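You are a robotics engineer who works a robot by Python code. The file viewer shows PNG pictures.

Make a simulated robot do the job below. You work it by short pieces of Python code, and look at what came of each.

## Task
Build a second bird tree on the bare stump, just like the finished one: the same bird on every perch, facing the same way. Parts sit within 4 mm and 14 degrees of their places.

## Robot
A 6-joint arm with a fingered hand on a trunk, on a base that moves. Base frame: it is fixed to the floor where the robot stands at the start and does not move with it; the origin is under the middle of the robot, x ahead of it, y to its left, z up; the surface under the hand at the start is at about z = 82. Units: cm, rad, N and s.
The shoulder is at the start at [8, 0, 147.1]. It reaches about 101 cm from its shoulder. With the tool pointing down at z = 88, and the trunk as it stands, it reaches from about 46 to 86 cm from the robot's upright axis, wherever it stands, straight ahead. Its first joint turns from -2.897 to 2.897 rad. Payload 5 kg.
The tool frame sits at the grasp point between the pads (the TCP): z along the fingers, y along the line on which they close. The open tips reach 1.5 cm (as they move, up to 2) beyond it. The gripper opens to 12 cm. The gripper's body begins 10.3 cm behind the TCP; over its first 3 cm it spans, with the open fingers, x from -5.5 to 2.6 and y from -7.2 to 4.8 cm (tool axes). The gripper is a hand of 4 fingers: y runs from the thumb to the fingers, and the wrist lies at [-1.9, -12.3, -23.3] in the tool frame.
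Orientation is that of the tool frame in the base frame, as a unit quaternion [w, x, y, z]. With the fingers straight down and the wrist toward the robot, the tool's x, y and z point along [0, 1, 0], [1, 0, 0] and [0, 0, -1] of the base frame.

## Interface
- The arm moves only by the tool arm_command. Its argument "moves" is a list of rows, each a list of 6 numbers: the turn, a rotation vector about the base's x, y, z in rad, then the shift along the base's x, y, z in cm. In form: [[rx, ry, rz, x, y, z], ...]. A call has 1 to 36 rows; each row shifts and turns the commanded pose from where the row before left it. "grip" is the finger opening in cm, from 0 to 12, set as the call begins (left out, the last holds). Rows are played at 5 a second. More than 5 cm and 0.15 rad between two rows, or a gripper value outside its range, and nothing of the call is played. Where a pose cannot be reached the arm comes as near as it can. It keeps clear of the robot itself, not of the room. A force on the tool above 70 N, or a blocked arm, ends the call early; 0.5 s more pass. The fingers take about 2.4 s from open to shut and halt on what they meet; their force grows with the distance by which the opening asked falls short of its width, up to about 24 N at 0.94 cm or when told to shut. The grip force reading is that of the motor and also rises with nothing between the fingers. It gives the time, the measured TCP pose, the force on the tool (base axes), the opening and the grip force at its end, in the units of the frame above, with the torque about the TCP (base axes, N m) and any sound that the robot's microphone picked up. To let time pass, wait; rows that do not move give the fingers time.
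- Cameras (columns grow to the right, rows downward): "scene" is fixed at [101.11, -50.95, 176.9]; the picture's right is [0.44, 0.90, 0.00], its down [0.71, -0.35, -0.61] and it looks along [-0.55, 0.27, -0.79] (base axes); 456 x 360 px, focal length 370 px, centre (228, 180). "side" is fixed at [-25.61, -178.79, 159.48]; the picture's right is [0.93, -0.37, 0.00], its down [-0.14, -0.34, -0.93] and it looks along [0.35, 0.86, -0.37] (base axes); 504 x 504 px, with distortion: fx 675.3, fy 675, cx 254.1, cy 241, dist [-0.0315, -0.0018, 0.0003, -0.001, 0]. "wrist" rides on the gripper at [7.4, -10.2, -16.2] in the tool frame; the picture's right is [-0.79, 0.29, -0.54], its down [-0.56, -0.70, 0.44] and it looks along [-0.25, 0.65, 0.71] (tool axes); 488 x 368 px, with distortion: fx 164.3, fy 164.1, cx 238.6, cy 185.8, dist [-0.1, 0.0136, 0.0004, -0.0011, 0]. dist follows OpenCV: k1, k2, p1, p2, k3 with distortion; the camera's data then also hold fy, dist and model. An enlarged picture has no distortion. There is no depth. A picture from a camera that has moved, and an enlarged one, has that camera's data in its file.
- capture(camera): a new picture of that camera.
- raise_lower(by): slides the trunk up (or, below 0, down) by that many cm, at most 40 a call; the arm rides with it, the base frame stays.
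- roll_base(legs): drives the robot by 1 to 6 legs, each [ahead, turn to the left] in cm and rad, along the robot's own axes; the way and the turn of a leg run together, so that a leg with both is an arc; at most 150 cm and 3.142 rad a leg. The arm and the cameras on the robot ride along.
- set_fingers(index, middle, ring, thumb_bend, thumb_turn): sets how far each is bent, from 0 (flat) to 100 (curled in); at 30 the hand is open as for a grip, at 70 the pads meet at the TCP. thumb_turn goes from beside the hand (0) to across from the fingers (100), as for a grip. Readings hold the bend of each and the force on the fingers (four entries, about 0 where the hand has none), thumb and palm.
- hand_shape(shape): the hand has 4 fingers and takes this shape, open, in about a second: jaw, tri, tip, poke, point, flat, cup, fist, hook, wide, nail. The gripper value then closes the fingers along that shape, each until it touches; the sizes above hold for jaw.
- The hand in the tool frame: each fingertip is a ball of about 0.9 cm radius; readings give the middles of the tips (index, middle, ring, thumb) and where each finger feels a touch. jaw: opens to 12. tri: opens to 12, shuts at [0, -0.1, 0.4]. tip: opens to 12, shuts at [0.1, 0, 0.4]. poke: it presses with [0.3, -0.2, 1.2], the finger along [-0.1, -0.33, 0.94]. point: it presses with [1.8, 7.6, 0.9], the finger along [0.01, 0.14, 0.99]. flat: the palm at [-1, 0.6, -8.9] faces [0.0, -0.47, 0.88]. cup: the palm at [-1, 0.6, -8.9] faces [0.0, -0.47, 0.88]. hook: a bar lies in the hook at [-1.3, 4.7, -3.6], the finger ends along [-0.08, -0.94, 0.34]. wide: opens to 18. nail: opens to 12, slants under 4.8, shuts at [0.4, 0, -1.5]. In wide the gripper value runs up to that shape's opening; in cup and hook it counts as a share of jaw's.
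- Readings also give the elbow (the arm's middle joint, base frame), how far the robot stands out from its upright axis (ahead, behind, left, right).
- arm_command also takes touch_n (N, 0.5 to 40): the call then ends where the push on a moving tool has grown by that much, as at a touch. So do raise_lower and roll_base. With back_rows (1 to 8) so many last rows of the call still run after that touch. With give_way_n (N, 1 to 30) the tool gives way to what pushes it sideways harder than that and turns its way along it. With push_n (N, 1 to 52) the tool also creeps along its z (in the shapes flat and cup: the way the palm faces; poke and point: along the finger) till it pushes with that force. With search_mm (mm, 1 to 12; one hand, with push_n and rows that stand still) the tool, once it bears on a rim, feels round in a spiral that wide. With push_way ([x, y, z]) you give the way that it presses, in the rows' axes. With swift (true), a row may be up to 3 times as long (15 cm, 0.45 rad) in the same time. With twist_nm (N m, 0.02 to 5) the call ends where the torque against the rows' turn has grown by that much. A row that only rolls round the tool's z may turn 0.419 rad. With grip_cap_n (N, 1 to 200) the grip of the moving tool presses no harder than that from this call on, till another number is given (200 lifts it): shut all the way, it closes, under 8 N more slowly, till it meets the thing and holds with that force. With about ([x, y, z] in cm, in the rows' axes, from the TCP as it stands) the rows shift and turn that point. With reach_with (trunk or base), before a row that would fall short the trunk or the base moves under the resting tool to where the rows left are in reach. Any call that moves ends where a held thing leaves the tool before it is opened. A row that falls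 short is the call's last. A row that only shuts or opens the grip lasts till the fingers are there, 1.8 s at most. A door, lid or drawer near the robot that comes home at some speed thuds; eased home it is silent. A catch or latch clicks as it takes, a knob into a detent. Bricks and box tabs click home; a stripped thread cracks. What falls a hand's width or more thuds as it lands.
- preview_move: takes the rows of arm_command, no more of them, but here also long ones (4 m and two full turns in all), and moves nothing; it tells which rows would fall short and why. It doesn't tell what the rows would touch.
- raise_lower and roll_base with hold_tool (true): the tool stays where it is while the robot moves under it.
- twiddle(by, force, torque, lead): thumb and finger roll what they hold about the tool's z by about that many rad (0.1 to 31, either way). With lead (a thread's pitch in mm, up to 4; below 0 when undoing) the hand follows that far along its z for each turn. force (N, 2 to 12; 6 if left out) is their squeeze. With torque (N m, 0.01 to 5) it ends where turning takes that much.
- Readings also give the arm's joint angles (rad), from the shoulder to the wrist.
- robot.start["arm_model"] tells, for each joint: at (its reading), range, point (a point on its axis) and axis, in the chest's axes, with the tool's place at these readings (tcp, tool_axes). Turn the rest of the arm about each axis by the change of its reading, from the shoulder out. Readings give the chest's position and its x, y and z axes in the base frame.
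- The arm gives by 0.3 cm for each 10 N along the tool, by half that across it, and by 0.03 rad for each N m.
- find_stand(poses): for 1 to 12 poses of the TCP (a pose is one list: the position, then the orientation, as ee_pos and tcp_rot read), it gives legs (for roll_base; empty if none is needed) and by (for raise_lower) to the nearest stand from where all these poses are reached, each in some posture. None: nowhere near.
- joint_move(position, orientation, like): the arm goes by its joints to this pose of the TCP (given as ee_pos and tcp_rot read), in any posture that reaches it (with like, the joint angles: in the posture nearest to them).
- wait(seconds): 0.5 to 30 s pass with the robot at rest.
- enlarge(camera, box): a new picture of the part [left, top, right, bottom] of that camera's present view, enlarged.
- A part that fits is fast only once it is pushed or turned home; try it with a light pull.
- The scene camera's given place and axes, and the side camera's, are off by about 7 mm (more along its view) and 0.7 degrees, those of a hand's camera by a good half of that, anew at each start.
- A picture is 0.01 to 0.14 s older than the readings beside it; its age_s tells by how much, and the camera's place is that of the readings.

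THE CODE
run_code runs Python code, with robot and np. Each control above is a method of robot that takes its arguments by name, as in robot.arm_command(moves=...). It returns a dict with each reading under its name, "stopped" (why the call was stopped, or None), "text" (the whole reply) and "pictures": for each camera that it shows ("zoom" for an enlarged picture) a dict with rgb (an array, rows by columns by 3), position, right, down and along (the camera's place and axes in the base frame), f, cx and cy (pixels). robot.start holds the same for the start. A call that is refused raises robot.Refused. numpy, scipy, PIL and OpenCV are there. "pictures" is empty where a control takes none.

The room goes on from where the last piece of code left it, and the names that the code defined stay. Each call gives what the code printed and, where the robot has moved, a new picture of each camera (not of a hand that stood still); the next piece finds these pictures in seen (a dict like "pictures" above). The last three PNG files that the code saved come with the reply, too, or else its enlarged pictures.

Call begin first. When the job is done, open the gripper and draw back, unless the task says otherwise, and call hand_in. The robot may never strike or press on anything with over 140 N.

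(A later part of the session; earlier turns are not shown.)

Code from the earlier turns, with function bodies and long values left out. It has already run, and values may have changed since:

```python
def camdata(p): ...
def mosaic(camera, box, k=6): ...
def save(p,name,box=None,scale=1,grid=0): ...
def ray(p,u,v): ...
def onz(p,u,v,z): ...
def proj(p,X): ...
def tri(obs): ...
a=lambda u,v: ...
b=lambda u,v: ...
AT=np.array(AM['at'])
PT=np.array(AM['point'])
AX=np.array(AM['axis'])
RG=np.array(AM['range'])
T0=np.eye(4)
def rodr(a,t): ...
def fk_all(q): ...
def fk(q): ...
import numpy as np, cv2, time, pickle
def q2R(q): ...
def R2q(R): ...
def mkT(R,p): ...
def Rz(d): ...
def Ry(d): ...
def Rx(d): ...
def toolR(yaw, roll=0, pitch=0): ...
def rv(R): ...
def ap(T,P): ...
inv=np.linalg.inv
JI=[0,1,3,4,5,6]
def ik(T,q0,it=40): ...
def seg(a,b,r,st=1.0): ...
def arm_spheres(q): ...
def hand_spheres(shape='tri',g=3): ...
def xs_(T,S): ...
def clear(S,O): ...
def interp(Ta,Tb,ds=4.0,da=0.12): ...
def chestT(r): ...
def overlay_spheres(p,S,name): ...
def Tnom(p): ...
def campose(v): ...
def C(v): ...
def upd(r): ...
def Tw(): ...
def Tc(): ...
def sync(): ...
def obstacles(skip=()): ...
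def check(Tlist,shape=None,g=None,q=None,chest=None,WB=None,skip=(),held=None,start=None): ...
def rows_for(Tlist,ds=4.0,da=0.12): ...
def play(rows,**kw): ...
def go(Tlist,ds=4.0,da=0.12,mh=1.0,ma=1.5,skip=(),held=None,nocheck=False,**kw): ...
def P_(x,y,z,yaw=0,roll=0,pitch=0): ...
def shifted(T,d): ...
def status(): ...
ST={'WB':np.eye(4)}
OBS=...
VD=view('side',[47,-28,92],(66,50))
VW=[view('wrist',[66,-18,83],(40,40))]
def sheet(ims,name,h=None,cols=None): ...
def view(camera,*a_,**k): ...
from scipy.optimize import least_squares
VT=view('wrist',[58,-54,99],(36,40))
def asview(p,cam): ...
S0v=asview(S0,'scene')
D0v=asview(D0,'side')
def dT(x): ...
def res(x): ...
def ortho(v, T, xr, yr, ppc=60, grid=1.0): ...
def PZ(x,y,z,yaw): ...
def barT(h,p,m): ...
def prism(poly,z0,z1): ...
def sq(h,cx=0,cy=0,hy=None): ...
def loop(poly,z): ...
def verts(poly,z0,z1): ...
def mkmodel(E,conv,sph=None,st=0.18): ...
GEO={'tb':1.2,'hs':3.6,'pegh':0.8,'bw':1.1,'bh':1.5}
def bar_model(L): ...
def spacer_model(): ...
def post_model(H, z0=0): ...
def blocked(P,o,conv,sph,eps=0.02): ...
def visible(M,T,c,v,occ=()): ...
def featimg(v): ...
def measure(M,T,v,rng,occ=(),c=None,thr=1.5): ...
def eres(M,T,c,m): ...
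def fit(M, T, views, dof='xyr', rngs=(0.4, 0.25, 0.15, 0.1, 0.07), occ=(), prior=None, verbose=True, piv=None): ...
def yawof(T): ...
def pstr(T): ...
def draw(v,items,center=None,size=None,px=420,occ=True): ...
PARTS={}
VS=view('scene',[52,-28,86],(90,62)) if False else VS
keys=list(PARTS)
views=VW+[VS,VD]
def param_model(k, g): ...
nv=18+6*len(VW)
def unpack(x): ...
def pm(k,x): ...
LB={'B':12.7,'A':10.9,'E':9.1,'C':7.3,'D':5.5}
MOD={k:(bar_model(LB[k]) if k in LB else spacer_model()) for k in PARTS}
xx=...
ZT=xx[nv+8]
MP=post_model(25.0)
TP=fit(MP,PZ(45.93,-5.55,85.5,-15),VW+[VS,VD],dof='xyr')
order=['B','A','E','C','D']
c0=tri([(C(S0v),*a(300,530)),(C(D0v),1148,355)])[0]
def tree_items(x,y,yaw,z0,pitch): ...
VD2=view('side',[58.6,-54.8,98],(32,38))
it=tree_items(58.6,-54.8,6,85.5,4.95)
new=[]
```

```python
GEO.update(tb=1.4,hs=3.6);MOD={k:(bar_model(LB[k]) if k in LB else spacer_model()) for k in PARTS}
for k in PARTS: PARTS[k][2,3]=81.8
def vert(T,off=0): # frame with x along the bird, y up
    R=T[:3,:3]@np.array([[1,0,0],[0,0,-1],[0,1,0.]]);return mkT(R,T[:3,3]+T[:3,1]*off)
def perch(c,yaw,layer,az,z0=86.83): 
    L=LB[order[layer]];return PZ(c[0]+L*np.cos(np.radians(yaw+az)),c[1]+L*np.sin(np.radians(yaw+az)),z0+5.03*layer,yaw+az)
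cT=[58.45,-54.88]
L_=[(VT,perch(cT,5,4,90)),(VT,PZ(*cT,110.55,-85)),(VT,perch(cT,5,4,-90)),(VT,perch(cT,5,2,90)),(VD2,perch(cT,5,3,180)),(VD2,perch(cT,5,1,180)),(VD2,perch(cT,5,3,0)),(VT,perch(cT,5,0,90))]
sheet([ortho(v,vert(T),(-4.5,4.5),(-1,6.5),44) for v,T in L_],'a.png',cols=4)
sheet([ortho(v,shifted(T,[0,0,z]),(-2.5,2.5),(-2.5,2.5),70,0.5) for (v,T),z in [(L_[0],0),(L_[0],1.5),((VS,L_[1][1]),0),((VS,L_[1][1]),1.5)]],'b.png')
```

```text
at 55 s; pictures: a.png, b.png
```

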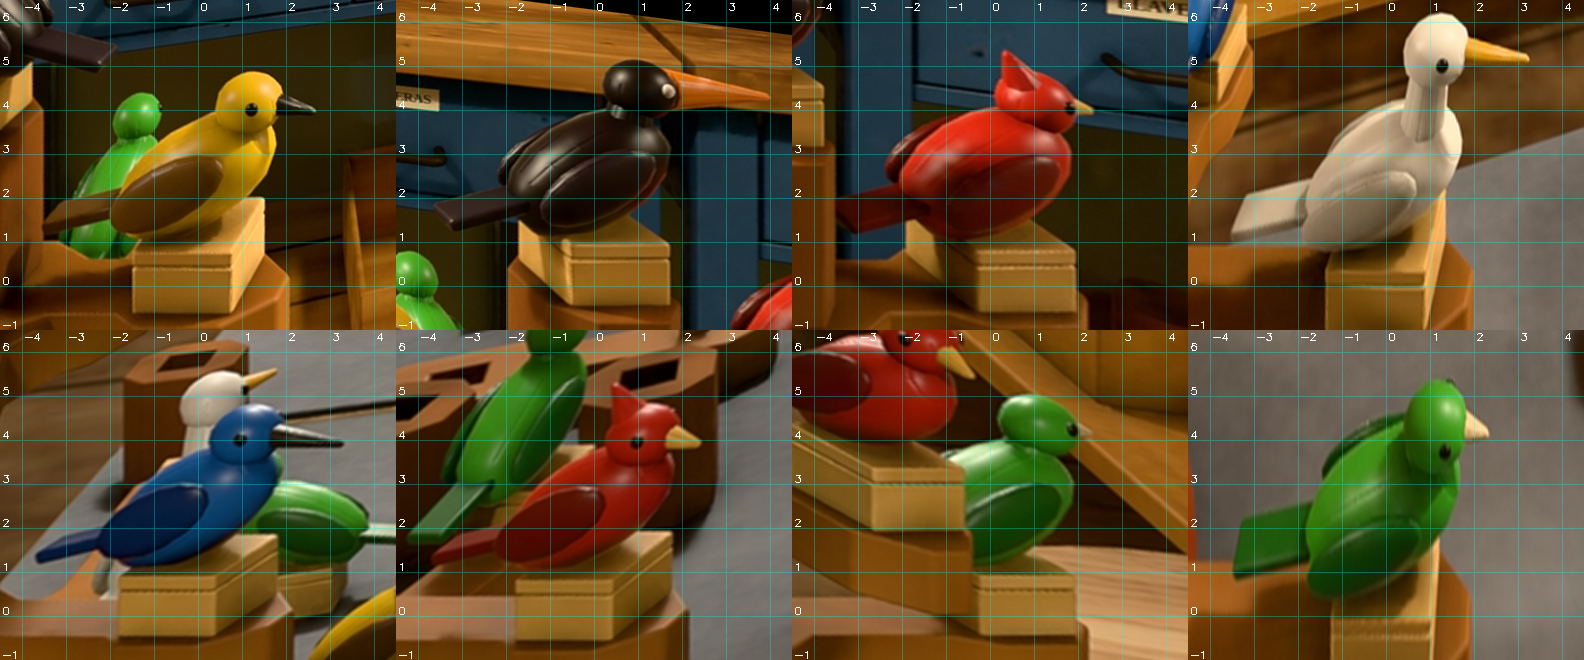

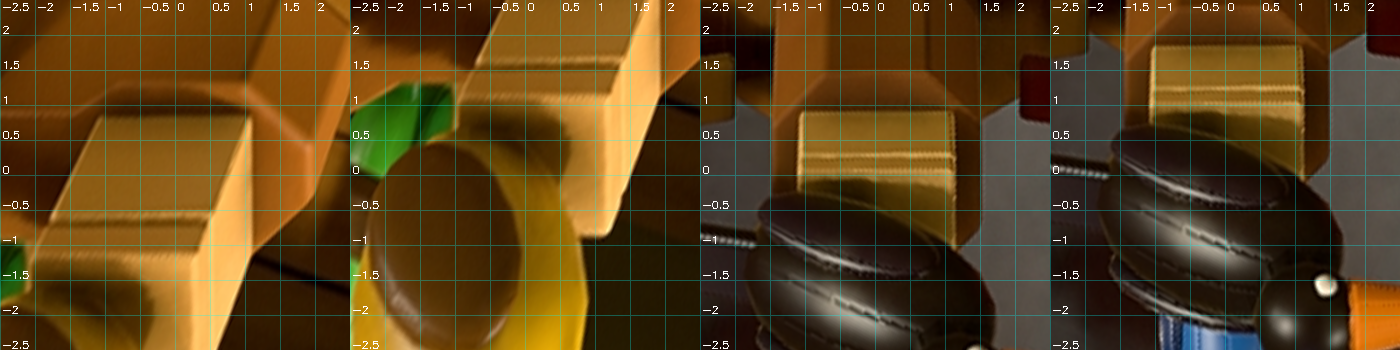

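```python
lib=r'''
def bird_sph(kind):
    hz=5.3 if kind=='white' else (4.4 if kind=='black' else 4.1)
    bl={'white':3.2,'black':3.9,'blue':3.3,'yellow':2.6}.get(kind,2.3)
    S=[seg([-0.9,0,2.1],[0.75,0,2.8],1.05,0.4),seg([-1.2,0.55,2.0],[-0.1,0.55,2.35],0.65,0.4),seg([-1.2,-0.55,2.0],[-0.1,-0.55,2.35],0.65,0.4),seg([1.2,0,3.6],[1.2,0,hz],0.7,0.5),seg([1.8,0,hz],[bl-.2,0,hz-.1],0.25,0.4),seg([-1.8,0,1.9],[-3.2,0,1.5],0.42,0.4)]
    if kind=='red':S.append([[0.7,0,4.9,0.4]])
    return np.vstack(S)
def bird_model(kind):
    p=sq(1.1,0,0,.9);M=mkmodel(loop(p,0)+loop(p,1.4)+verts(p,0,1.4),[prism(p,0,1.4)],bird_sph(kind),st=0.12);M['kind']=kind;return M
def part_spheres(k):
    if k in LB:
        L=LB[k];S=[seg([-L-1.2,0,.7],[L+1.2,0,.7],0.9,0.6)]
        for y in(-.9,.9):S.append(seg([-1.2,y,.7],[1.2,y,.7],0.75,0.6))
        for s_ in(-1,1):
            S+=[seg([s_*L-.7,y,.7],[s_*L+.7,y,.7],0.75,0.7) for y in(-.6,.6)]+[[[s_*L,0,1.85,.5]]]
        return np.vstack(S)
    if k[0]=='s': return np.vstack([seg([x,y,.7],[x,y,2.9],0.8,0.7) for x,y in [(.75,.4),(.4,.75),(-.75,.4),(-.4,.75),(.75,-.4),(.4,-.75),(-.75,-.4),(-.4,-.75)]])
    return np.vstack([MOD[k]['sph'],[[x,y,.7,.7] for x in(-.5,.5) for y in(-.3,.3)]])
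'''
open('lib4.py','w').write(lib); exec(lib)
bc={'red2':(7,700,0,700,(323,835),(257,780)),'white1':(7,700,0,700,(406,885),(403,783)),'black':(7,700,0,700,(240,987),(247,899)),'red1':(7,700,0,700,(325,1028),(353,950)),'blue1':(7,700,0,700,(222,1153),(242,1078)),'blue2':(7,700,0,700,(204,1299),(177,1233)),'green1':(7,700,0,700,(375,1281),(304,1334)),'yellow1':(6,700,700,0,(1092,514),(1143,470)),'white2':(1,650,0,0,(52,183),(107,157)),'green2':(1,650,0,0,(224,227),(259,149)),'yellow2':(1,650,0,0,(384,274),(335,320))}
VD3=view('side',[33,-42,84],(34,22))
for k,(i,sz,ox,oy,t,h) in bc.items():
    kind=k.rstrip('12');MOD[k]=bird_model(kind);kk=VW[i]['rgb'].shape[0]/sz;c=C(VW[i])
    pt=onz(c,(t[0]-ox)*kk,(t[1]-oy)*kk,81.8+1.5);ph=onz(c,(h[0]-ox)*kk,(h[1]-oy)*kk,81.8+(5.3 if kind=='white' else 4.4 if kind=='black' else 4.1))
    d=(ph-pt)[:2];n=np.linalg.norm(d);d/=n
    print(k,round(n,2),end='');PARTS[k]=fit(MOD[k],PZ(*(ph[:2]-1.2*d),81.82,np.degrees(np.arctan2(d[1],d[0]))),VW+[VS,VD3 if ph[0]<50 else VD],dof='xyr',rngs=(0.25,0.15,0.1,0.07))
sheet([draw(v,[(MOD[k],PARTS[k])],PARTS[k][:3,3]+[0,0,1.2],5,200) for k in bc for v in (VS,VD3 if PARTS[k][0,3]<50 else VD)],'a.png',cols=8)
```

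```text
red2 4.3  fit [35.03 -58.74 81.82] yaw -35.5 tilt(0.0 0.0) moved [ 0.15 -0.07  0.  ] [0.   0.   0.15] ['-', '-', '-', '-', '-', '-', 'wr 40/61', 'wr 28/47', 'sc 41/92', 'si 57/100']
white1 4.6  fit [27.76 -56.73 81.82] yaw -86.8 tilt(0.0 0.0) moved [0.08 0.03 0.  ] [0.   0.   2.12] ['-', '-', '-', '-', '-', '-', 'wr 8/23', 'wr 10/17', 'sc 65/80', 'si 52/108']
black 4.58  fit [37.16 -51.23 81.82] yaw -104.6 tilt(0.0 0.0) moved [-0.04  0.04  0.  ] [0.   0.   0.19] ['-', '-', '-', '-', '-', 'wr 12/19', 'wr 35/42', 'wr 19/34', 'sc 19/71', 'si 73/112']
red1 4.47  fit [31.77 -48.10 81.82] yaw -120.0 tilt(0.0 0.0) moved [ 0.02 -0.06  0.  ] [ 0.    0.   -3.52] ['-', '-', '-', '-', '-', 'wr 13/20', 'wr 11/35', 'wr 1/1', 'sc 66/72', 'si 71/114']
blue1 4.61  fit [38.41 -41.34 81.82] yaw -114.6 tilt(0.0 0.0) moved [-0.05  0.02  0.  ] [ 0.    0.   -0.47] ['-', '-', '-', '-', '-', '-', 'wr 18/38', 'wr 9/29', 'sc 28/71', 'si 78/131']
blue2 4.4  fit [41.96 -33.23 81.82] yaw -79.7 tilt(0.0 0.0) moved [ 0.01 -0.1   0.  ] [0.   0.   2.04] ['-', '-', '-', '-', '-', 'wr 9/24', 'wr 25/40', 'wr 35/54', 'sc 38/84', 'si 68/108']
green1 4.5  fit [34.60 -28.89 81.82] yaw 23.2 tilt(0.0 0.0) moved [ 0.06 -0.06  0.  ] [ 0.    0.   -0.22] ['-', '-', '-', '-', '-', 'wr 20/40', '-', 'wr 34/43', 'sc 77/95', 'si 68/87']
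yellow1 4.46  fit [26.03 -29.61 81.82] yaw -128.5 tilt(0.0 0.0) moved [ 0.04 -0.02  0.  ] [ 0.    0.   -1.85] ['-', '-', '-', '-', '-', 'wr 49/51', 'wr 11/24', 'wr 40/54', 'sc 66/75', 'si 79/110']
white2 4.49  fit [73.49 -2.87 81.82] yaw -74.7 tilt(0.0 0.0) moved [-0.05 -0.16  0.  ] [0.  0.  0.6] ['wr 8/40', 'wr 61/72', 'wr 55/64', 'wr 47/65', 'wr 18/31', '-', '-', '-', 'sc 57/77', 'si 55/109']
green2 4.68  fit [75.50 -11.86 81.82] yaw -19.3 tilt(0.0 0.0) moved [-0.07 -0.03  0.  ] [ 0.    0.   -1.83] ['wr 3/20', 'wr 40/45', 'wr 34/36', 'wr 32/39', '-', '-', '-', '-', 'sc 57/75', 'si 51/94']
yellow2 4.57  fit [68.55 -19.50 81.82] yaw 148.7 tilt(0.0 0.0) moved [ 0.02 -0.03  0.  ] [ 0.    0.   -1.34] ['wr 22/64', 'wr 13/27', 'wr 3/28', 'wr 8/35', 'wr 15/35', '-', '-', '-', 'sc 10/23', 'si 79/106']
at 55 s; pictures: a.png
```

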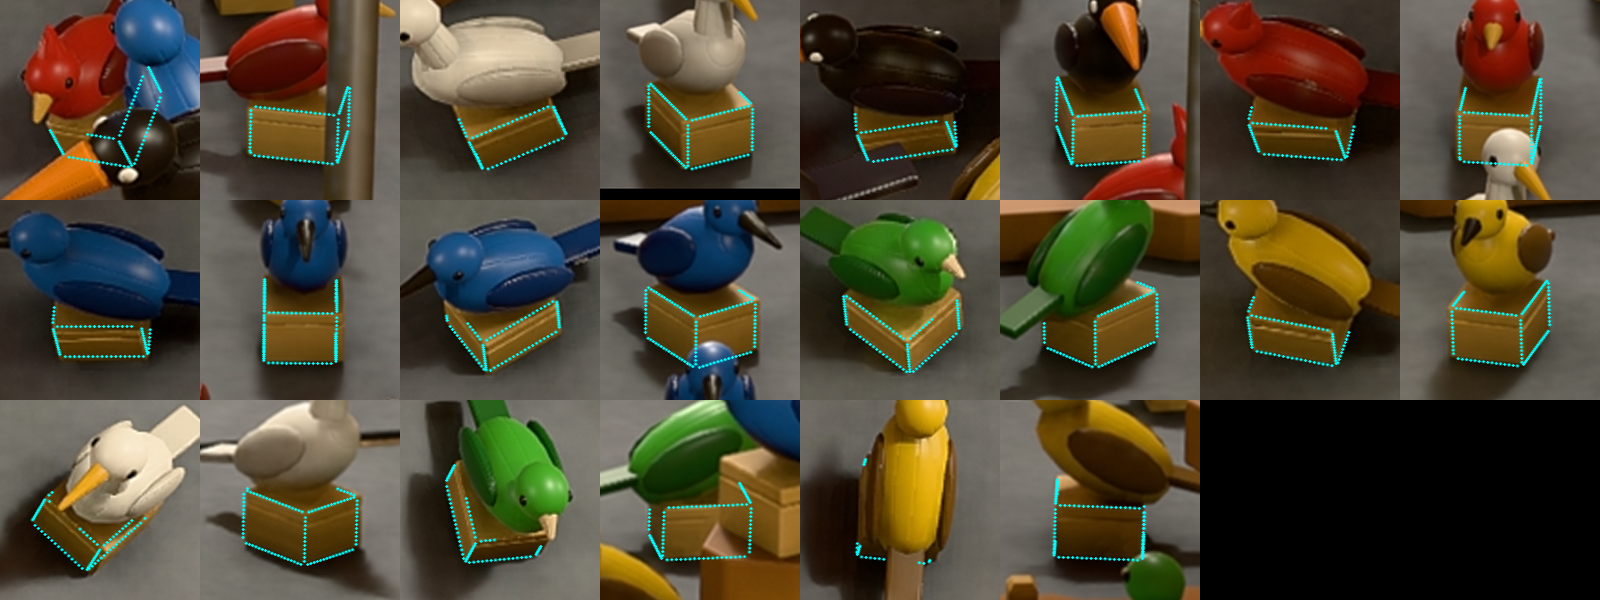

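```python
lib=r'''
def bird_model(kind):
    p=sq(1.1,0,0,.9);M=mkmodel(loop(p,0)+loop(p,1.4)+loop(p,1.05)+verts(p,0,1.4),[prism(p,0,1.4)],bird_sph(kind),st=0.12);M['kind']=kind;return M
def G_bar(d,flip=False,z=1.56,pitch=2): return mkT(Rz(180*flip),[0,0,0])@mkT(toolR(-90,0,pitch),[-d,0,z])
def G_sp(k,roll=30,z=2.3):
    R=toolR(90*k,roll,0);return mkT(R,np.array([0,0,z])-R@[0,0,0.48])
def G_bird(flip,shape,z=1.56,pitch=2):
    return mkT(Rz(180*flip),[0,0,0])@mkT(toolR(-90,0,pitch),[0.28 if shape=='jaw' else 0,0,z])
def rebuild_obs():
    for k in PARTS: OBS[k]=xs_(PARTS[k],part_spheres(k))
    OBS['post']=xs_(TP,seg([0,0,0],[0,0,25.4],0.72,0.5))
    OBS['stump']=xs_(TP,np.vstack([[[r*np.cos(t),r*np.sin(t),-1.7,1.75] for t in np.linspace(0,2*np.pi,max(1,int(r*5)),endpoint=False)] for r in (0,1.5,3,4.5,6)]))
def tgt(name):
    # B0..B4 bars, S0..S4 spacers, (layer,az) birds
    if name=='top': return TP@PZ(0,0,25.1,-90)
    if name[0]=='B': i=int(name[1]);return TP@PZ(0,0,5.02*i,90*((i+1)%2))
    if name[0]=='S': i=int(name[1]);return TP@PZ(0,0,5.02*i+1.4,0)
    i,az=name;return TP@PZ(0,0,5.02*i+1.4,az)@PZ(LB[order[i]],0,0,0)
def ik_any(Tch):
    w=ap(Tch,[-1.9,-12.3,-23.3]);az=-np.arctan2(w[1],w[0]-8);best=None
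    for q6 in(-1.3,1.3):
        for q5,q7 in((0,0),(0.8,-1.2),(-0.8,1.2)):
            q,e=ik(Tch,[az,0.4,0,1.6,q5,q6,q7],60)
            if e<0.02: return q,e
            if best is None or e<best[1]: best=(q,e)
        break
    return best
def feas(Ts,WB,cz,O):
    WC=WB@mkT(np.eye(3),[0,0,cz]);q=None;m={'arm':99,'lim':9,'self':99,'q5':9}
    for T in Ts:
        q,e=ik_any(inv(WC)@T) if q is None else ik(inv(WC)@T,q)
        if e>0.05: return None
        A0=arm_spheres(q);A=xs_(WC,A0)
        m['arm']=min(m['arm'],clear(A,O),(A[:,2]-A[:,3]).min()-ZT-5);m['lim']=min(m['lim'],np.minimum(q-RG[:,0],RG[:,1]-q)[JI].min());m['q5']=min(m['q5'],abs(q[5]))
        m['self']=min(m['self'],(np.linalg.norm(A0[5:,:2]-[-6,0],axis=1)-A0[5:,3]-7).min())
    return m
'''
open('lib5.py','w').write(lib); exec(lib)
for k in bc: MOD[k]=bird_model(k.rstrip('12'))
TP=PZ(45.98,-5.56,85.42,-14)
S=[seg([*cT,84],[*cT,110],1.7),seg([*cT,78],[*cT,78.1],9)]
for i,k in enumerate(order):
    S.append(xs_(PZ(*cT,85.42+5.03*i,5+90*((i+1)%2)),seg([-LB[k]-1,0,.7],[LB[k]+1,0,.7],1.4,1)))
    for az in ((90,-90) if i%2==0 else (0,180)): S.append(xs_(perch(cT,5,i,az),np.vstack([bird_sph('white'),bird_sph('blue')[-9:]])[::2]*[1,1,1,1.3]))
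S.append(xs_(PZ(*cT,110.55,-85),bird_sph('black')*[1,1,1,1.2]));OBS['tree']=np.vstack(S)
rebuild_obs()
# probe the self-clearance limit with previews
for T in [P_(50,-25,100,-20),P_(46,-20,90,-20),P_(42,-20,88,-25),P_(38,-20,88,-25)]:
    c=check([P_(50,-25,115,-20),T]);print(c['self'],c['q']);print(robot.preview_move(moves=rows_for([P_(50,-25,115,-20),T],10,0.6))['text'])
```

```text
2.85 [ 0.65  0.01  0.    1.93  0.18 -1.32 -0.29]
every row is in reach
fingertips at the last pose, as now bent (base frame): [[52.6, -24.8, 99.6], [51.8, -26.8, 99.7], [48.1, -27.8, 106.7], [47.6, -24.1, 99.7]]
-2.09 [ 0.6  -0.17  0.    1.82  0.17 -1.03 -0.29]
every row is in reach
fingertips at the last pose, as now bent (base frame): [[48.6, -19.7, 89.7], [47.9, -21.8, 89.7], [44.1, -22.8, 96.7], [43.6, -19.1, 89.8]]
-4.56 [ 0.64 -0.25  0.    1.84  0.15 -0.95 -0.25]
every row is in reach
fingertips at the last pose, as now bent (base frame): [[44.6, -20.0, 87.6], [43.7, -22.0, 87.7], [39.8, -22.6, 94.7], [39.7, -18.9, 87.7]]
-5.02 [ 0.74 -0.33  0.    1.89  0.22 -0.95 -0.38]
would fall short: row 7 (row 7: the arm would meet the robot's body; short by 0.9 cm and 0.0 rad; the last pose is in reach with the trunk moved by -15.0 cm; with reach_with the robot looks for a place from which the rows are in reach)
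fingertips at the last pose, as now bent (base frame): [[40.6, -20.0, 87.6], [39.7, -22.0, 87.7], [35.8, -22.6, 94.7], [35.7, -18.9, 87.7]]
at 55 s; pictures: scene, wrist, side
```

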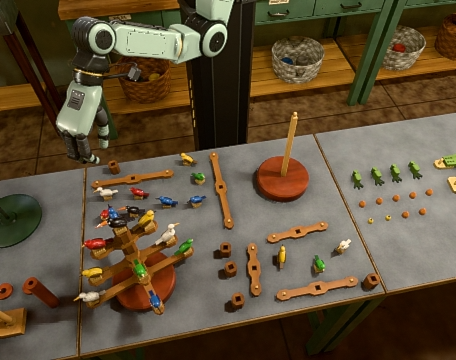

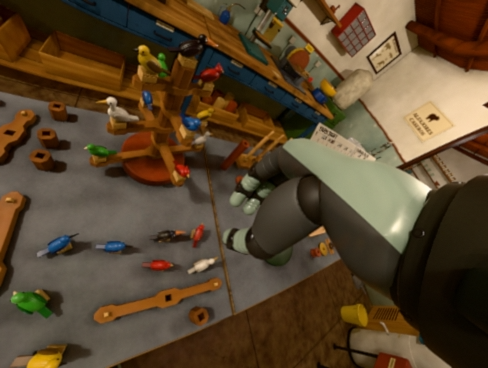

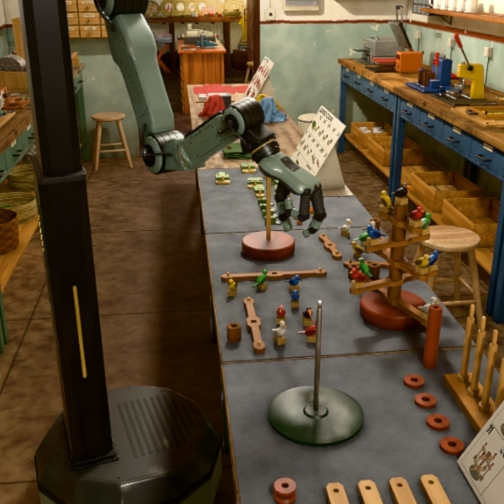

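```python
def WBx(x,y=0,h=0): return PZ(x,y,0,h)
def scan(Ts,O,xs=(0,-6,-12,-18),czs=(155,148,141)):
    out=[]
    for x in xs:
        best=None
        for cz in czs:
            m=feas(Ts,WBx(x),cz,O)
            if m and m['lim']>0.05 and m['self']>-3 and m['q5']>0.15 and (best is None or m['arm']>best[1]+0.5): best=(cz,m['arm'])
        out.append('%4d:   -    '%x if best is None else '%4d:%d/%4.1f'%(x,*best))
    return ' '.join(out)
def tyaw(T): return np.degrees(np.arctan2(T[1,1],T[0,1]))
t0=time.time()
big={k:OBS[k] for k in('tree','post','chart','rod')}
# a half-built tree as an obstacle for the arm
half=np.vstack([xs_(tgt((i,az)),bird_sph('white')) for i in range(3) for az in((90,-90) if i%2==0 else (0,180))])
Ob=np.vstack(list(big.values())+[half])
for k in PARTS:
    O=obstacles((k,))
    if k in LB: var=[('f%d'%f,G_bar({'D':0,'C':4.2}.get(k,4.8),f),'tri',4.2 if k!='D' else 5) for f in(0,1)]
    elif k[0]=='s': var=[('k%d r%d'%(j,ro),G_sp(j,ro),'tri',4.6) for j in range(4) for ro in(30,0)]
    else: var=[('f%d'%f,G_bird(f,'jaw'),'jaw',3.6) for f in(0,1)]
    for n,G,sh,g in var:
        T=PARTS[k]@G
        if abs(tyaw(T)+25)>135: continue
        hc=min(clear(xs_(shifted(T,[0,0,z]),hand_spheres(sh,g)),O) for z in(0,2,4,8))
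        print('%-8s %-7s yaw %4d hand %4.1f |'%(k,n,tyaw(T),hc),scan([T,shifted(T,[0,0,8])],Ob))
print(time.time()-t0)
```

```text
B        f0      yaw -104 hand -1.2 |    0:155/ 2.7   -6:155/ 2.7  -12:155/ 2.7  -18:155/ 2.7
B        f1      yaw   75 hand  1.3 |    0:155/ 9.7   -6:155/ 9.7  -12:148/ 9.7  -18:141/ 9.7
A        f0      yaw  -14 hand -1.5 |    0:155/ 9.7   -6:155/ 9.7  -12:155/ 9.7  -18:155/ 9.7
E        f0      yaw  -14 hand  2.9 |    0:148/ 0.8   -6:141/ 1.5  -12:   -      -18:   -    
C        f0      yaw  -10 hand -0.2 |    0:155/ 0.4   -6:155/ 0.6  -12:155/ 1.3  -18:148/ 0.9
D        f0      yaw -113 hand -1.0 |    0:141/-2.1   -6:   -      -12:   -      -18:   -    
D        f1      yaw   66 hand -0.9 |    0:   -       -6:   -      -12:   -      -18:   -    
s1       k0 r30  yaw   -3 hand  0.1 |    0:   -       -6:141/ 7.8  -12:   -      -18:   -    
s1       k0 r0   yaw   -3 hand  0.5 |    0:155/11.2   -6:155/11.2  -12:155/11.2  -18:155/11.2
s1       k1 r30  yaw   86 hand  1.0 |    0:   -       -6:   -      -12:   -      -18:   -    
s1       k1 r0   yaw   86 hand  2.5 |    0:   -       -6:   -      -12:   -      -18:   -    
s1       k3 r30  yaw  -93 hand  2.3 |    0:155/ 7.8   -6:155/ 7.8  -12:155/ 7.8  -18:155/ 7.8
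s1       k3 r0   yaw  -93 hand  1.9 |    0:155/11.2   -6:155/11.2  -12:155/11.2  -18:155/11.2
sM       k0 r30  yaw   -2 hand -4.0 |    0:141/-4.1   -6:   -      -12:   -      -18:   -    
sM       k0 r0   yaw   -2 hand -0.2 |    0:155/ 3.2   -6:148/ 3.2  -12:141/ 3.2  -18:   -    
sM       k1 r30  yaw   87 hand  0.5 |    0:   -       -6:   -      -12:   -      -18:   -    
sM       k1 r0   yaw   87 hand -2.5 |    0:   -       -6:   -      -12:   -      -18:   -    
sM       k3 r30  yaw  -92 hand -1.0 |    0:155/-0.3   -6:155/ 1.9  -12:148/ 0.6  -18:   -    
sM       k3 r0   yaw  -92 hand  1.2 |    0:148/ 2.5   -6:141/ 3.1  -12:   -      -18:   -    
sN       k0 r30  yaw  -26 hand -2.2 |    0:155/ 6.0   -6:148/ 6.0  -12:141/ 6.0  -18:   -    
sN       k0 r0   yaw  -26 hand -0.8 |    0:155/ 4.9   -6:155/ 5.9  -12:148/ 5.4  -18:141/ 5.3
sN       k1 r30  yaw   63 hand -1.8 |    0:   -       -6:   -      -12:   -      -18:   -    
sN       k1 r0   yaw   63 hand -1.5 |    0:141/-2.1   -6:   -      -12:   -      -18:   -    
sN       k3 r30  yaw -116 hand  0.7 |    0:155/ 0.2   -6:155/ 1.3  -12:148/ 0.2  -18:   -    
sN       k3 r0   yaw -116 hand  0.5 |    0:148/ 2.1   -6:141/ 2.8  -12:   -      -18:   -    
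sF       k0 r30  yaw  -14 hand  0.9 |    0:   -       -6:   -      -12:   -      -18:   -    
sF       k0 r0   yaw  -14 hand  1.9 |    0:141/ 3.0   -6:   -      -12:   -      -18:   -    
sF       k1 r30  yaw   75 hand  1.1 |    0:   -       -6:   -      -12:   -      -18:   -    
sF       k1 r0   yaw   75 hand  0.6 |    0:   -       -6:   -      -12:   -      -18:   -    
sF       k3 r30  yaw -104 hand  0.9 |    0:148/ 2.0   -6:   -      -12:   -      -18:   -    
sF       k3 r0   yaw -104 hand  1.1 |    0:   -       -6:   -      -12:   -      -18:   -    
sC       k0 r30  yaw  -15 hand  0.6 |    0:141/-3.9   -6:   -      -12:   -      -18:   -    
sC       k0 r0   yaw  -15 hand  2.9 |    0:141/-0.4   -6:   -      -12:   -      -18:   -    
sC       k1 r30  yaw   74 hand  0.3 |    0:   -       -6:   -      -12:   -      -18:   -    
sC       k1 r0   yaw   74 hand  0.3 |    0:   -       -6:   -      -12:   -      -18:   -    
sC       k3 r30  yaw -105 hand -0.6 |    0:   -       -6:   -      -12:   -      -18:   -    
sC       k3 r0   yaw -105 hand -0.1 |    0:   -       -6:   -      -12:   -      -18:   -    
red2     f0      yaw -125 hand -0.7 |    0:148/ 4.3   -6:148/ 4.3  -12:141/ 4.3  -18:   -    
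red2     f1      yaw   54 hand -1.0 |    0:   -       -6:   -      -12:   -      -18:   -    
white1   f1      yaw    3 hand  0.1 |    0:148/ 9.7   -6:148/ 9.7  -12:148/ 9.7  -18:141/ 9.7
black    f1      yaw  -14 hand  0.4 |    0:155/ 9.7   -6:155/ 9.7  -12:155/ 9.7  -18:148/ 9.7
red1     f1      yaw  -29 hand -0.2 |    0:155/ 9.7   -6:155/ 9.7  -12:155/ 9.7  -18:155/ 9.7
blue1    f1      yaw  -24 hand  1.8 |    0:155/ 9.7   -6:155/ 9.7  -12:155/ 9.7  -18:155/ 9.7
blue2    f1      yaw   10 hand  3.6 |    0:155/ 9.7   -6:155/ 9.7  -12:155/ 9.7  -18:155/ 9.7
green1   f0      yaw  -66 hand  1.7 |    0:   -       -6:155/ 9.7  -12:155/ 9.7  -18:155/ 9.7
yellow1  f1      yaw  -38 hand  0.6 |    0:155/ 9.7   -6:155/ 9.7  -12:155/ 9.7  -18:155/ 9.7
white2   f1      yaw   15 hand  2.6 |    0:155/-4.3   -6:148/-4.5  -12:141/-4.4  -18:   -    
green2   f0      yaw -109 hand  1.8 |    0:   -       -6:   -      -12:   -      -18:   -    
green2   f1      yaw   70 hand  0.0 |    0:   -       -6:   -      -12:   -      -18:   -    
yellow2  f0      yaw   58 hand  2.3 |    0:141/ 1.7   -6:   -      -12:   -      -18:   -    
yellow2  f1      yaw -121 hand  0.2 |    0:141/-2.3   -6:   -      -12:   -      -18:   -    
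89.19937658309937
at 55 s; pictures: none, as the robot has not moved
```

```python
Ob2=np.vstack(list(big.values()))
for i,k in enumerate(order):
    for f in(0,1):
        T=tgt('B%d'%i)@G_bar({'D':0,'C':4.2}.get(k,4.8),f)
        if abs(tyaw(T))>140: continue
        print('B%d f%d yaw %4d'%(i,f,tyaw(T)),scan([shifted(T,[0,0,z]) for z in np.linspace(0,27.5-5*i,4)],Ob2))
    for az in((90,-90) if i%2==0 else (0,180)):
        for f in(0,1):
            T=tgt((i,az))@G_bird(f,'jaw')
            if abs(tyaw(T))>140: continue
            print('  bird',i,az,'f%d yaw %4d'%(f,tyaw(T)),scan([T,shifted(T,[0,0,8])],Ob2))
    for j in range(4):
        T=tgt('S%d'%i)@G_sp(j,30 if i<3 else 0)
        if abs(tyaw(T))>140: continue
        print(' S%d k%d yaw %4d'%(i,j,tyaw(T)),scan([shifted(T,[0,0,z]) for z in np.linspace(0,26-5*i,4)],Ob2))
for f in(0,1):
    T=tgt('top')@G_bird(f,'jaw');print('top',f,tyaw(T),scan([T,shifted(T,[0,0,5])],Ob2))
```

```text
B0 f0 yaw  -13    0:   -       -6:155/ 6.1  -12:155/ 6.1  -18:155/ 6.1
  bird 0 90 f0 yaw  -13    0:141/ 7.7   -6:155/ 9.1  -12:155/ 9.1  -18:155/ 9.1
  bird 0 -90 f1 yaw  -13    0:   -       -6:155/11.9  -12:155/11.9  -18:155/11.9
 S0 k0 yaw  -13    0:   -       -6:155/ 8.6  -12:155/ 8.6  -18:155/ 8.6
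 S0 k1 yaw   75    0:   -       -6:   -      -12:   -      -18:   -    
 S0 k3 yaw -104    0:   -       -6:   -      -12:   -      -18:155/ 8.6
B1 f0 yaw -104    0:   -       -6:   -      -12:   -      -18:   -    
B1 f1 yaw   76    0:   -       -6:   -      -12:   -      -18:155/ 6.1
  bird 1 0 f0 yaw -104    0:   -       -6:155/ 5.6  -12:155/ 7.0  -18:   -    
  bird 1 0 f1 yaw   76    0:155/ 6.1   -6:155/ 7.3  -12:155/ 9.1  -18:141/ 7.7
  bird 1 180 f0 yaw   76    0:   -       -6:   -      -12:   -      -18:155/ 7.8
  bird 1 180 f1 yaw -104    0:   -       -6:   -      -12:   -      -18:   -    
 S1 k0 yaw  -13    0:   -       -6:155/ 8.5  -12:155/ 8.5  -18:155/ 8.5
 S1 k1 yaw   75    0:   -       -6:   -      -12:   -      -18:   -    
 S1 k3 yaw -104    0:   -       -6:   -      -12:   -      -18:155/ 8.5
B2 f0 yaw  -13    0:   -       -6:155/ 6.7  -12:155/ 6.7  -18:155/ 6.7
  bird 2 90 f0 yaw  -13    0:148/ 7.6   -6:155/ 7.6  -12:155/ 7.6  -18:155/ 7.6
  bird 2 -90 f1 yaw  -13    0:   -       -6:155/ 9.8  -12:155/ 9.8  -18:155/ 9.8
 S2 k0 yaw  -13    0:   -       -6:155/ 8.9  -12:155/ 8.9  -18:155/ 8.9
 S2 k1 yaw   75    0:   -       -6:   -      -12:   -      -18:   -    
 S2 k3 yaw -104    0:   -       -6:   -      -12:   -      -18:155/ 8.9
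B3 f0 yaw -104    0:   -       -6:   -      -12:   -      -18:   -    
B3 f1 yaw   76    0:   -       -6:   -      -12:   -      -18:155/ 8.8
  bird 3 0 f0 yaw -104    0:   -       -6:   -      -12:   -      -18:   -    
  bird 3 0 f1 yaw   76    0:   -       -6:   -      -12:   -      -18:155/11.1
  bird 3 180 f0 yaw   76    0:   -       -6:   -      -12:   -      -18:   -    
  bird 3 180 f1 yaw -104    0:   -       -6:   -      -12:   -      -18:   -    
 S3 k0 yaw  -13    0:   -       -6:155/ 9.3  -12:155/ 9.3  -18:155/ 9.3
 S3 k1 yaw   75    0:   -       -6:   -      -12:   -      -18:   -    
 S3 k3 yaw -104    0:   -       -6:   -      -12:   -      -18:   -    
B4 f0 yaw  -13    0:   -       -6:155/11.4  -12:155/11.4  -18:155/11.4
  bird 4 90 f0 yaw  -13    0:   -       -6:155/12.9  -12:155/12.9  -18:155/12.9
  bird 4 -90 f1 yaw  -13    0:   -       -6:155/13.9  -12:155/13.9  -18:155/13.9
 S4 k0 yaw  -13    0:   -       -6:155/13.6  -12:155/13.6  -18:155/13.6
 S4 k1 yaw   75    0:   -       -6:   -      -12:   -      -18:   -    
 S4 k3 yaw -104    0:   -       -6:   -      -12:   -      -18:   -    
top 0 166.00000000000003    0:   -       -6:   -      -12:   -      -18:   -    
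top 1 -13.999999999999982    0:   -       -6:155/15.7  -12:155/15.7  -18:155/15.7
at 55 s; pictures: none, as the robot has not moved
```

```python
p=robot.enlarge(camera='side',box=[120,250,300,504])['pictures']['zoom']['rgb']
p2=robot.enlarge(camera='scene',box=[200,260,456,360])['pictures']['zoom']['rgb']
v=view('wrist',[10,-35,20],(160,160),px=600,kmax=2)
g=lambda im:(255*(im/255.)**0.55).astype(np.uint8)
sheet([g(p),g(v['rgb']),g(p2)],'a.png',600)
c=C(S0v)
for q in [a(95,168),b(622,206),b(1050,1150),(140,1440-1)]: 
    P=onz(c,*q,81.9);print(P,Rz(15)@P)
```

```text
[ 13.05 -60.11  81.9 ] [ 28.16 -54.69  81.9 ]
[33.17 15.18 81.9 ] [28.11 23.24 81.9 ]
[88.32  0.28 81.9 ] [85.23 23.13 81.9 ]
[ 65.57 -73.07  81.9 ] [ 82.25 -53.61  81.9 ]
at 55 s; pictures: a.png
```

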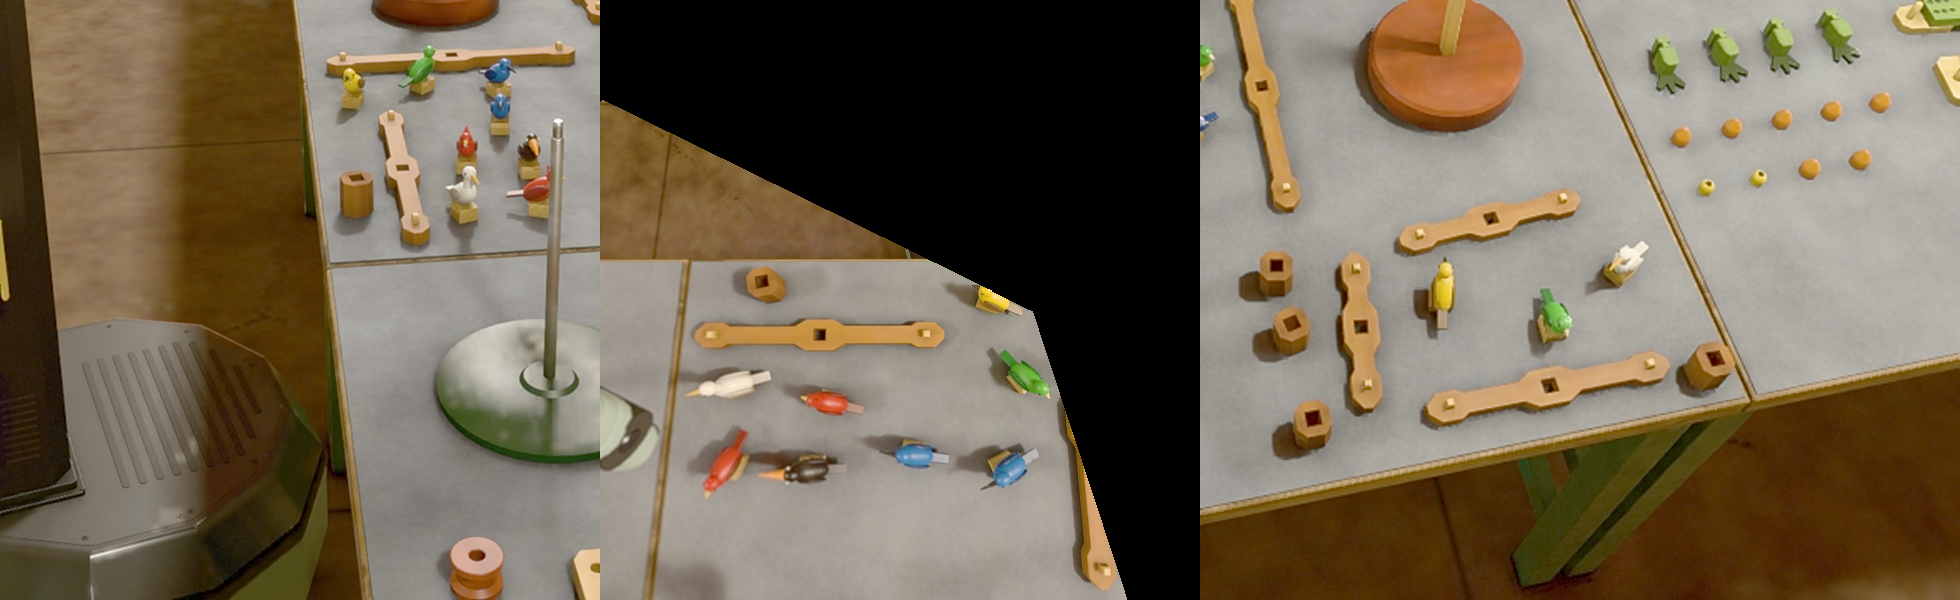

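```python
lib=r'''
_sh=np.array([7.99,0,0.01]);_w0=PT[5];_wt=ap(inv(T0),_w0)
def _pl(p): return np.array([np.hypot(*(p-_sh)[:2]),(p-_sh)[2]])
_e=_pl(PT[3]);_f=_pl(_w0)-_e;_l1=np.linalg.norm(_e);_l2=np.linalg.norm(_f);_a1=np.arctan2(_e[0],-_e[1]);_a2=np.arctan2(_f[0],-_f[1])-_a1;_az=np.arctan2(_w0[1],_w0[0]-7.99)
def sang(a_,u,v):
    u=u-a_*(a_@u);v=v-a_*(a_@v);return np.arctan2(a_@np.cross(u,v),u@v)
def wrap(x): return (x+np.pi)%(2*np.pi)-np.pi
def ikc(T,sg=-1):
    w=ap(T,_wt);p=_pl(w);d=np.linalg.norm(p);cb=(d*d-_l1**2-_l2**2)/(2*_l1*_l2)
    if abs(cb)>0.995: return None
    b_=np.arccos(cb);a_=np.arctan2(p[0],-p[1])-np.arctan2(_l2*np.sin(b_),_l1+_l2*cb)
    q=AT.copy();q[0]+=-(np.arctan2(w[1],w[0]-7.99)-_az);q[1]+=a_-_a1;q[3]+=b_-_a2
    R=(rodr(AX[0],q[0]-AT[0])@rodr(AX[1],q[1]-AT[1])@rodr(AX[3],q[3]-AT[3])).T@T[:3,:3]@T0[:3,:3].T
    v=R@AX[6];q[5]=sg*np.arccos(np.clip(v@AX[4],-1,1));R6=rodr(AX[5],q[5]-AT[5])
    d5=sang(AX[4],R6@AX[6],v);q[4]=wrap(AT[4]+d5);R7=(rodr(AX[4],d5)@R6).T@R
    q[6]=wrap(AT[6]+sang(AX[6],AX[5],R7@AX[5]));return q
def feas(Ts,WB,cz,O):
    WC=WB@mkT(np.eye(3),[0,0,cz]);CW=inv(WC);m={'arm':99,'lim':9,'self':99,'q5':9};qs=[]
    for T in Ts:
        q=ikc(CW@T)
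        if q is None: return None
        m['lim']=min(m['lim'],np.minimum(q-RG[:,0],RG[:,1]-q)[JI].min());m['q5']=min(m['q5'],abs(q[5]))
        if m['lim']<0.04: return None
        qs.append(q)
    for q in qs:
        A0=arm_spheres(q);A=xs_(WC,A0)
        m['arm']=min(m['arm'],clear(A,O),(A[:,2]-A[:,3]).min()-ZT-5)
        m['self']=min(m['self'],(np.linalg.norm(A0[5:,:2]-[-6,0],axis=1)-A0[5:,3]-7).min())
    m['q']=qs[0];return m
def UV(u,v,h=-15): 
    p=Rz(-15)@[u,v,0];return PZ(p[0],p[1],0,h)
def best_cz(Ts,WB,O,czs=(155.5,152,148,144,140,135)):
    best=None
    for cz in czs:
        m=feas(Ts,WB,cz,O)
        if m and m['self']>-3 and m['q5']>0.15 and (best is None or m['arm']>best[1]+0.5): best=(cz,m['arm'])
    return best
'''
open('lib6.py','w').write(lib); exec(lib)
print(ikc(inv(ST['chest'])@ST['Tm']),ST['q'])
Ob=Ob[::2]
t0=time.time()
for k in ['E','C','D','sM','sN','sF','sC','white2','green2','yellow2']:
    if k in LB: var=[('f%d'%f,G_bar({'D':0,'C':4.2}.get(k,4.8),f)) for f in(0,1)]
    elif k[0]=='s': var=[('k%d r%d'%(j,ro),G_sp(j,ro)) for j in range(4) for ro in(30,0)]
    else: var=[('f%d'%f,G_bird(f,'jaw')) for f in(0,1)]
    for n,G in var:
        T=PARTS[k]@G;out=[]
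        if abs(tyaw(T)+15)>135: continue
        for v in(20,0,-12,-24):
            best=None
            for u in(0,-6,-12,-18):
                b_=best_cz([T,shifted(T,[0,0,6])],UV(u,v),Ob)
                if b_ and (best is None or b_[1]>best[2]+0.3): best=(u,*b_)
            out.append('v%d: -             '%v if best is None else 'v%d: u%3d %d %4.1f'%(v,*best))
        print('%-8s %-7s yaw %4d |'%(k,n,tyaw(T)),' | '.join(out))
print(time.time()-t0)
```

```text
[ 1.24  0.33  0.    1.76  0.22 -1.48 -0.32] [ 1.24  0.33  0.    1.76  0.22 -1.48 -0.32]
E        f0      yaw  -14 | v20: u  0 144 -3.9 | v0: u  0 148  1.6 | v-12: u  0 148  5.8 | v-24: u  0 144  6.2
C        f0      yaw  -10 | v20: u-18 140 -0.0 | v0: u-12 155  1.9 | v-12: u -6 155  1.0 | v-24: u -6 155  1.4
D        f0      yaw -113 | v20: u  0 140 -0.8 | v0: u  0 140 -1.6 | v-12: u  0 140  3.4 | v-24: -             
D        f1      yaw   66 | v20: -              | v0: u  0 135  2.5 | v-12: u  0 140  2.6 | v-24: u  0 140  1.8
sM       k0 r30  yaw   -2 | v20: -              | v0: u  0 140 -4.1 | v-12: u  0 148 -4.1 | v-24: u  0 152 -4.1
sM       k0 r0   yaw   -2 | v20: u  0 140  3.7 | v0: u  0 155  4.0 | v-12: u  0 155  4.0 | v-24: u  0 155  4.0
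sM       k1 r30  yaw   87 | v20: -              | v0: -              | v-12: -              | v-24: -             
sM       k1 r0   yaw   87 | v20: -              | v0: -              | v-12: -              | v-24: u  0 135 -1.4
sM       k3 r30  yaw  -92 | v20: u -6 148  1.2 | v0: u  0 155  0.1 | v-12: u  0 155  0.5 | v-24: u -6 152  2.3
sM       k3 r0   yaw  -92 | v20: u  0 144 -3.1 | v0: u  0 152  4.7 | v-12: u  0 152  8.8 | v-24: u  0 148  8.7
sN       k0 r30  yaw  -26 | v20: u  0 140  6.0 | v0: u  0 155  6.0 | v-12: u  0 155  6.0 | v-24: u  0 155  6.0
sN       k0 r0   yaw  -26 | v20: u  0 155  6.5 | v0: u-12 152  7.0 | v-12: u -6 155  7.2 | v-24: u  0 155  7.7
sN       k1 r30  yaw   63 | v20: -              | v0: -              | v-12: -              | v-24: -             
sN       k1 r0   yaw   63 | v20: -              | v0: u  0 144 -2.0 | v-12: u  0 152 -2.1 | v-24: u  0 152 -2.5
sN       k3 r30  yaw -116 | v20: u-12 144 -1.7 | v0: u -6 155  1.8 | v-12: u  0 155  0.1 | v-24: u  0 155  1.2
sN       k3 r0   yaw -116 | v20: u -6 135 -3.7 | v0: u  0 152  4.1 | v-12: u  0 152  7.9 | v-24: u  0 148  7.8
sF       k0 r30  yaw  -14 | v20: -              | v0: u  0 135 -3.1 | v-12: u  0 144 -3.0 | v-24: u  0 144 -3.1
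sF       k0 r0   yaw  -14 | v20: -              | v0: u  0 148  5.4 | v-12: u  0 148  5.5 | v-24: u  0 148  5.8
sF       k1 r30  yaw   75 | v20: -              | v0: -              | v-12: -              | v-24: -             
sF       k1 r0   yaw   75 | v20: -              | v0: -              | v-12: -              | v-24: -             
sF       k3 r30  yaw -104 | v20: u  0 140 -4.6 | v0: u  0 148  2.7 | v-12: u  0 148  4.6 | v-24: u  0 144  4.9
sF       k3 r0   yaw -104 | v20: -              | v0: -              | v-12: -              | v-24: -             
sC       k0 r30  yaw  -15 | v20: u  0 140 -0.5 | v0: u  0 144 -3.1 | v-12: u  0 140  1.1 | v-24: -             
sC       k0 r0   yaw  -15 | v20: u  0 148  6.6 | v0: u  0 144  0.2 | v-12: u  0 135 -4.0 | v-24: -             
sC       k1 r30  yaw   74 | v20: -              | v0: -              | v-12: -              | v-24: -             
sC       k1 r0   yaw   74 | v20: -              | v0: -              | v-12: -              | v-24: -             
sC       k3 r30  yaw -105 | v20: u  0 144  7.2 | v0: -              | v-12: -              | v-24: -             
sC       k3 r0   yaw -105 | v20: -              | v0: -              | v-12: -              | v-24: -             
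white2   f1      yaw   15 | v20: u  0 155 -0.1 | v0: u  0 155 -3.3 | v-12: u  0 152 -1.4 | v-24: u  0 148  1.4
green2   f0      yaw -109 | v20: u  0 135  2.4 | v0: -              | v-12: -              | v-24: -             
green2   f1      yaw   70 | v20: -              | v0: u  0 135  2.1 | v-12: u  0 135  5.3 | v-24: -             
yellow2  f0      yaw   58 | v20: -              | v0: u  0 144  4.1 | v-12: u  0 148  7.6 | v-24: u  0 148  7.6
yellow2  f1      yaw -121 | v20: u  0 140  3.2 | v0: u  0 140 -3.1 | v-12: -              | v-24: -             
2.94573712348938
at 55 s; pictures: none, as the robot has not moved
```

```python
def line(Ts,O,v,us=(0,-6,-12,-18,-24,-30)):
    out=[]
    for u in us:
        b_=best_cz(Ts,UV(u,v),O);out.append('    -    ' if b_ is None else '%d/%5.1f'%b_)
    return ' | '.join(out)
Ob2=Ob2[::2]
V=-14
for k,G in [('B',G_bar(4.8,1)),('A',G_bar(4.8,0)),('A',G_bar(4.8,1)),('s1',G_sp(3,30)),('green1',G_bird(0,'jaw')),('white1',G_bird(1,'jaw')),('white1',G_bird(0,'jaw')),('blue2',G_bird(1,'jaw')),('blue1',G_bird(1,'jaw')),('blue1',G_bird(0,'jaw')),('red2',G_bird(0,'jaw')),('red2',G_bird(1,'jaw')),('red1',G_bird(1,'jaw')),('yellow1',G_bird(1,'jaw')),('black',G_bird(1,'jaw')),('C',G_bar(4.2,0)),('C',G_bar(4.2,1)),('white2',G_bird(1,'jaw')),('white2',G_bird(0,'jaw')),('green2',G_bird(1,'jaw')),('E',G_bar(4.8,0)),('D',G_bar(0,0)),('D',G_bar(0,1)),('sC',G_sp(0,30)),('sC',G_sp(0,15)),('sC',G_sp(0,40))]:
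    T=PARTS[k]@G;print('%-8s yaw %4d'%(k,tyaw(T)),line([T,shifted(T,[0,0,7])],Ob,V))
for i,k in enumerate(order):
    for f in(0,1):
        T=tgt('B%d'%i)@G_bar({'D':0,'C':4.2}.get(k,4.8),f)
        if abs(tyaw(T))>140: continue
        print('B%d f%d     yaw %4d'%(i,f,tyaw(T)),line([shifted(T,[0,0,z]) for z in np.linspace(0,27.5-5*i,4)],Ob2,V))
    for az in((90,-90) if i%2==0 else (0,180)):
        for f in(0,1):
            T=tgt((i,az))@G_bird(f,'jaw')
            if abs(tyaw(T))>140: continue
            print('b%d %4d f%d yaw%4d'%(i,az,f,tyaw(T)),line([T,shifted(T,[0,0,7])],Ob2,V))
    T=tgt('S%d'%i)@G_sp(0,30 if i<3 else 0)
    print('S%d       yaw %4d'%(i,tyaw(T)),line([shifted(T,[0,0,z]) for z in np.linspace(0,26-5*i,4)],Ob2,V))
```

```text
B        yaw   75 155/  9.7 | 155/  9.7 | 152/  9.7 | 144/  9.7 | 135/  9.7 |     -    
A        yaw  -14 155/  9.7 | 155/  9.7 | 155/  9.7 | 155/  9.7 | 155/  9.7 | 155/  9.7
A        yaw  165     -     |     -     |     -     |     -     |     -     |     -    
s1       yaw  -93 155/  7.8 | 155/  7.8 | 155/  7.8 | 155/  7.8 | 155/  7.8 | 155/  7.8
green1   yaw  -66     -     | 144/  9.7 | 155/  9.7 | 155/  9.7 | 155/  9.7 | 155/  9.7
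white1   yaw    3 155/  9.7 | 155/  9.7 | 155/  9.7 | 155/  9.7 | 148/  9.7 | 140/  9.7
white1   yaw -176 155/  2.6 | 152/  2.6 |     -     |     -     |     -     |     -    
blue2    yaw   10 155/  9.7 | 155/  9.7 | 155/  9.7 | 155/  9.7 | 155/  9.7 | 148/  9.7
blue1    yaw  -24 155/  9.7 | 155/  9.7 | 155/  9.7 | 155/  9.7 | 155/  9.7 | 152/  9.7
blue1    yaw  155     -     |     -     |     -     |     -     |     -     |     -    
red2     yaw -125 155/  4.3 | 155/  4.3 | 148/  4.3 | 140/  4.3 |     -     |     -    
red2     yaw   54 148/  9.7 | 144/  9.7 | 135/  9.6 |     -     |     -     |     -    
red1     yaw  -29 155/  9.7 | 155/  9.7 | 155/  9.7 | 155/  9.7 | 155/  9.7 | 152/  9.7
yellow1  yaw  -38     -     |     -     |     -     | 155/  9.7 | 155/  9.7 | 155/  9.7
black    yaw  -14 155/  9.7 | 155/  9.7 | 155/  9.7 | 155/  9.7 | 152/  9.7 | 144/  9.7
C        yaw  -10 155/  0.5 | 155/  1.0 | 152/  1.1 | 144/  0.6 | 135/  0.6 |     -    
C        yaw  169     -     |     -     |     -     |     -     |     -     |     -    
white2   yaw   15 152/ -0.9 | 144/ -1.5 | 135/ -2.0 |     -     |     -     |     -    
white2   yaw -164     -     |     -     |     -     |     -     |     -     |     -    
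green2   yaw   70 135/  6.0 |     -     |     -     |     -     |     -     |     -    
E        yaw  -14 148/  6.4 | 135/  0.2 |     -     |     -     |     -     |     -    
D        yaw -113     -     |     -     |     -     |     -     |     -     |     -    
D        yaw   66 140/  2.5 |     -     |     -     |     -     |     -     |     -    
sC       yaw  -15 140/  1.8 |     -     |     -     |     -     |     -     |     -    
sC       yaw  -15 135/ -1.5 |     -     |     -     |     -     |     -     |     -    
sC       yaw  -15 135/ -3.0 |     -     |     -     |     -     |     -     |     -    
B0 f0     yaw  -13     -     | 155/  6.1 | 155/  6.1 | 155/  6.1 | 155/  6.1 | 155/  6.1
b0   90 f0 yaw -13 155/  9.1 | 155/  9.1 | 155/  9.1 | 155/  9.1 | 155/  9.1 | 152/  9.1
b0  -90 f1 yaw -13 135/  1.7 | 155/ 11.9 | 155/ 11.9 | 155/ 11.9 | 155/ 11.9 | 155/ 11.9
S0       yaw  -13     -     | 155/  8.5 | 155/  8.5 | 155/  8.5 | 155/  8.6 | 155/  8.6
B1 f0     yaw -104     -     |     -     |     -     |     -     |     -     |     -    
B1 f1     yaw   76     -     | 155/  6.1 | 155/  6.1 | 152/  6.1 | 140/  6.1 |     -    
b1    0 f0 yaw-104     -     | 155/  6.0 | 148/  6.3 |     -     |     -     |     -    
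b1    0 f1 yaw  76 155/ 10.2 | 155/ 10.4 | 155/ 10.4 | 144/ 10.4 |     -     |     -    
b1  180 f0 yaw  76 152/  7.8 | 155/  7.8 | 155/  7.8 | 155/  7.8 | 155/  7.8 | 155/  7.8
b1  180 f1 yaw-104     -     |     -     |     -     |     -     |     -     | 152/ 10.4
S1       yaw  -13     -     | 155/  8.5 | 155/  8.6 | 155/  8.6 | 155/  8.6 | 155/  8.6
B2 f0     yaw  -13     -     | 155/  6.8 | 155/  6.8 | 155/  6.8 | 155/  6.8 | 155/  6.8
b2   90 f0 yaw -13 155/  7.8 | 155/  7.8 | 155/  7.8 | 155/  7.8 | 155/  7.8 | 155/  7.8
b2  -90 f1 yaw -13 144/ 10.0 | 155/ 10.0 | 155/ 10.0 | 155/ 10.0 | 155/ 10.0 | 155/ 10.0
S2       yaw  -13     -     | 155/  9.0 | 155/  9.0 | 155/  9.0 | 155/  9.0 | 155/  9.0
B3 f0     yaw -104     -     |     -     |     -     |     -     |     -     |     -    
B3 f1     yaw   76     -     |     -     | 155/  9.1 | 155/  9.1 | 152/  9.1 |     -    
b3    0 f0 yaw-104     -     |     -     |     -     |     -     |     -     |     -    
b3    0 f1 yaw  76 155/ 11.4 | 155/ 11.4 | 155/ 11.4 | 155/ 11.4 | 148/ 11.4 |     -    
b3  180 f0 yaw  76     -     | 155/  9.9 | 155/  9.9 | 155/  9.9 | 155/  9.9 | 155/  9.9
b3  180 f1 yaw-104     -     |     -     |     -     |     -     |     -     |     -    
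S3       yaw  -13 155/  9.7 | 155/  9.7 | 155/  9.7 | 155/  9.7 | 155/  9.7 | 155/  9.7
B4 f0     yaw  -13 155/ 11.8 | 155/ 11.8 | 155/ 11.8 | 155/ 11.8 | 155/ 11.8 | 155/ 11.8
b4   90 f0 yaw -13 155/ 13.3 | 155/ 13.3 | 155/ 13.3 | 155/ 13.3 | 155/ 13.3 | 155/ 13.3
b4  -90 f1 yaw -13 155/ 14.3 | 155/ 14.3 | 155/ 14.3 | 155/ 14.3 | 155/ 14.3 | 155/ 14.3
S4       yaw  -13 155/ 14.1 | 155/ 14.1 | 155/ 14.1 | 155/ 14.1 | 155/ 14.1 | 155/ 14.1
at 55 s; pictures: none, as the robot has not moved
```

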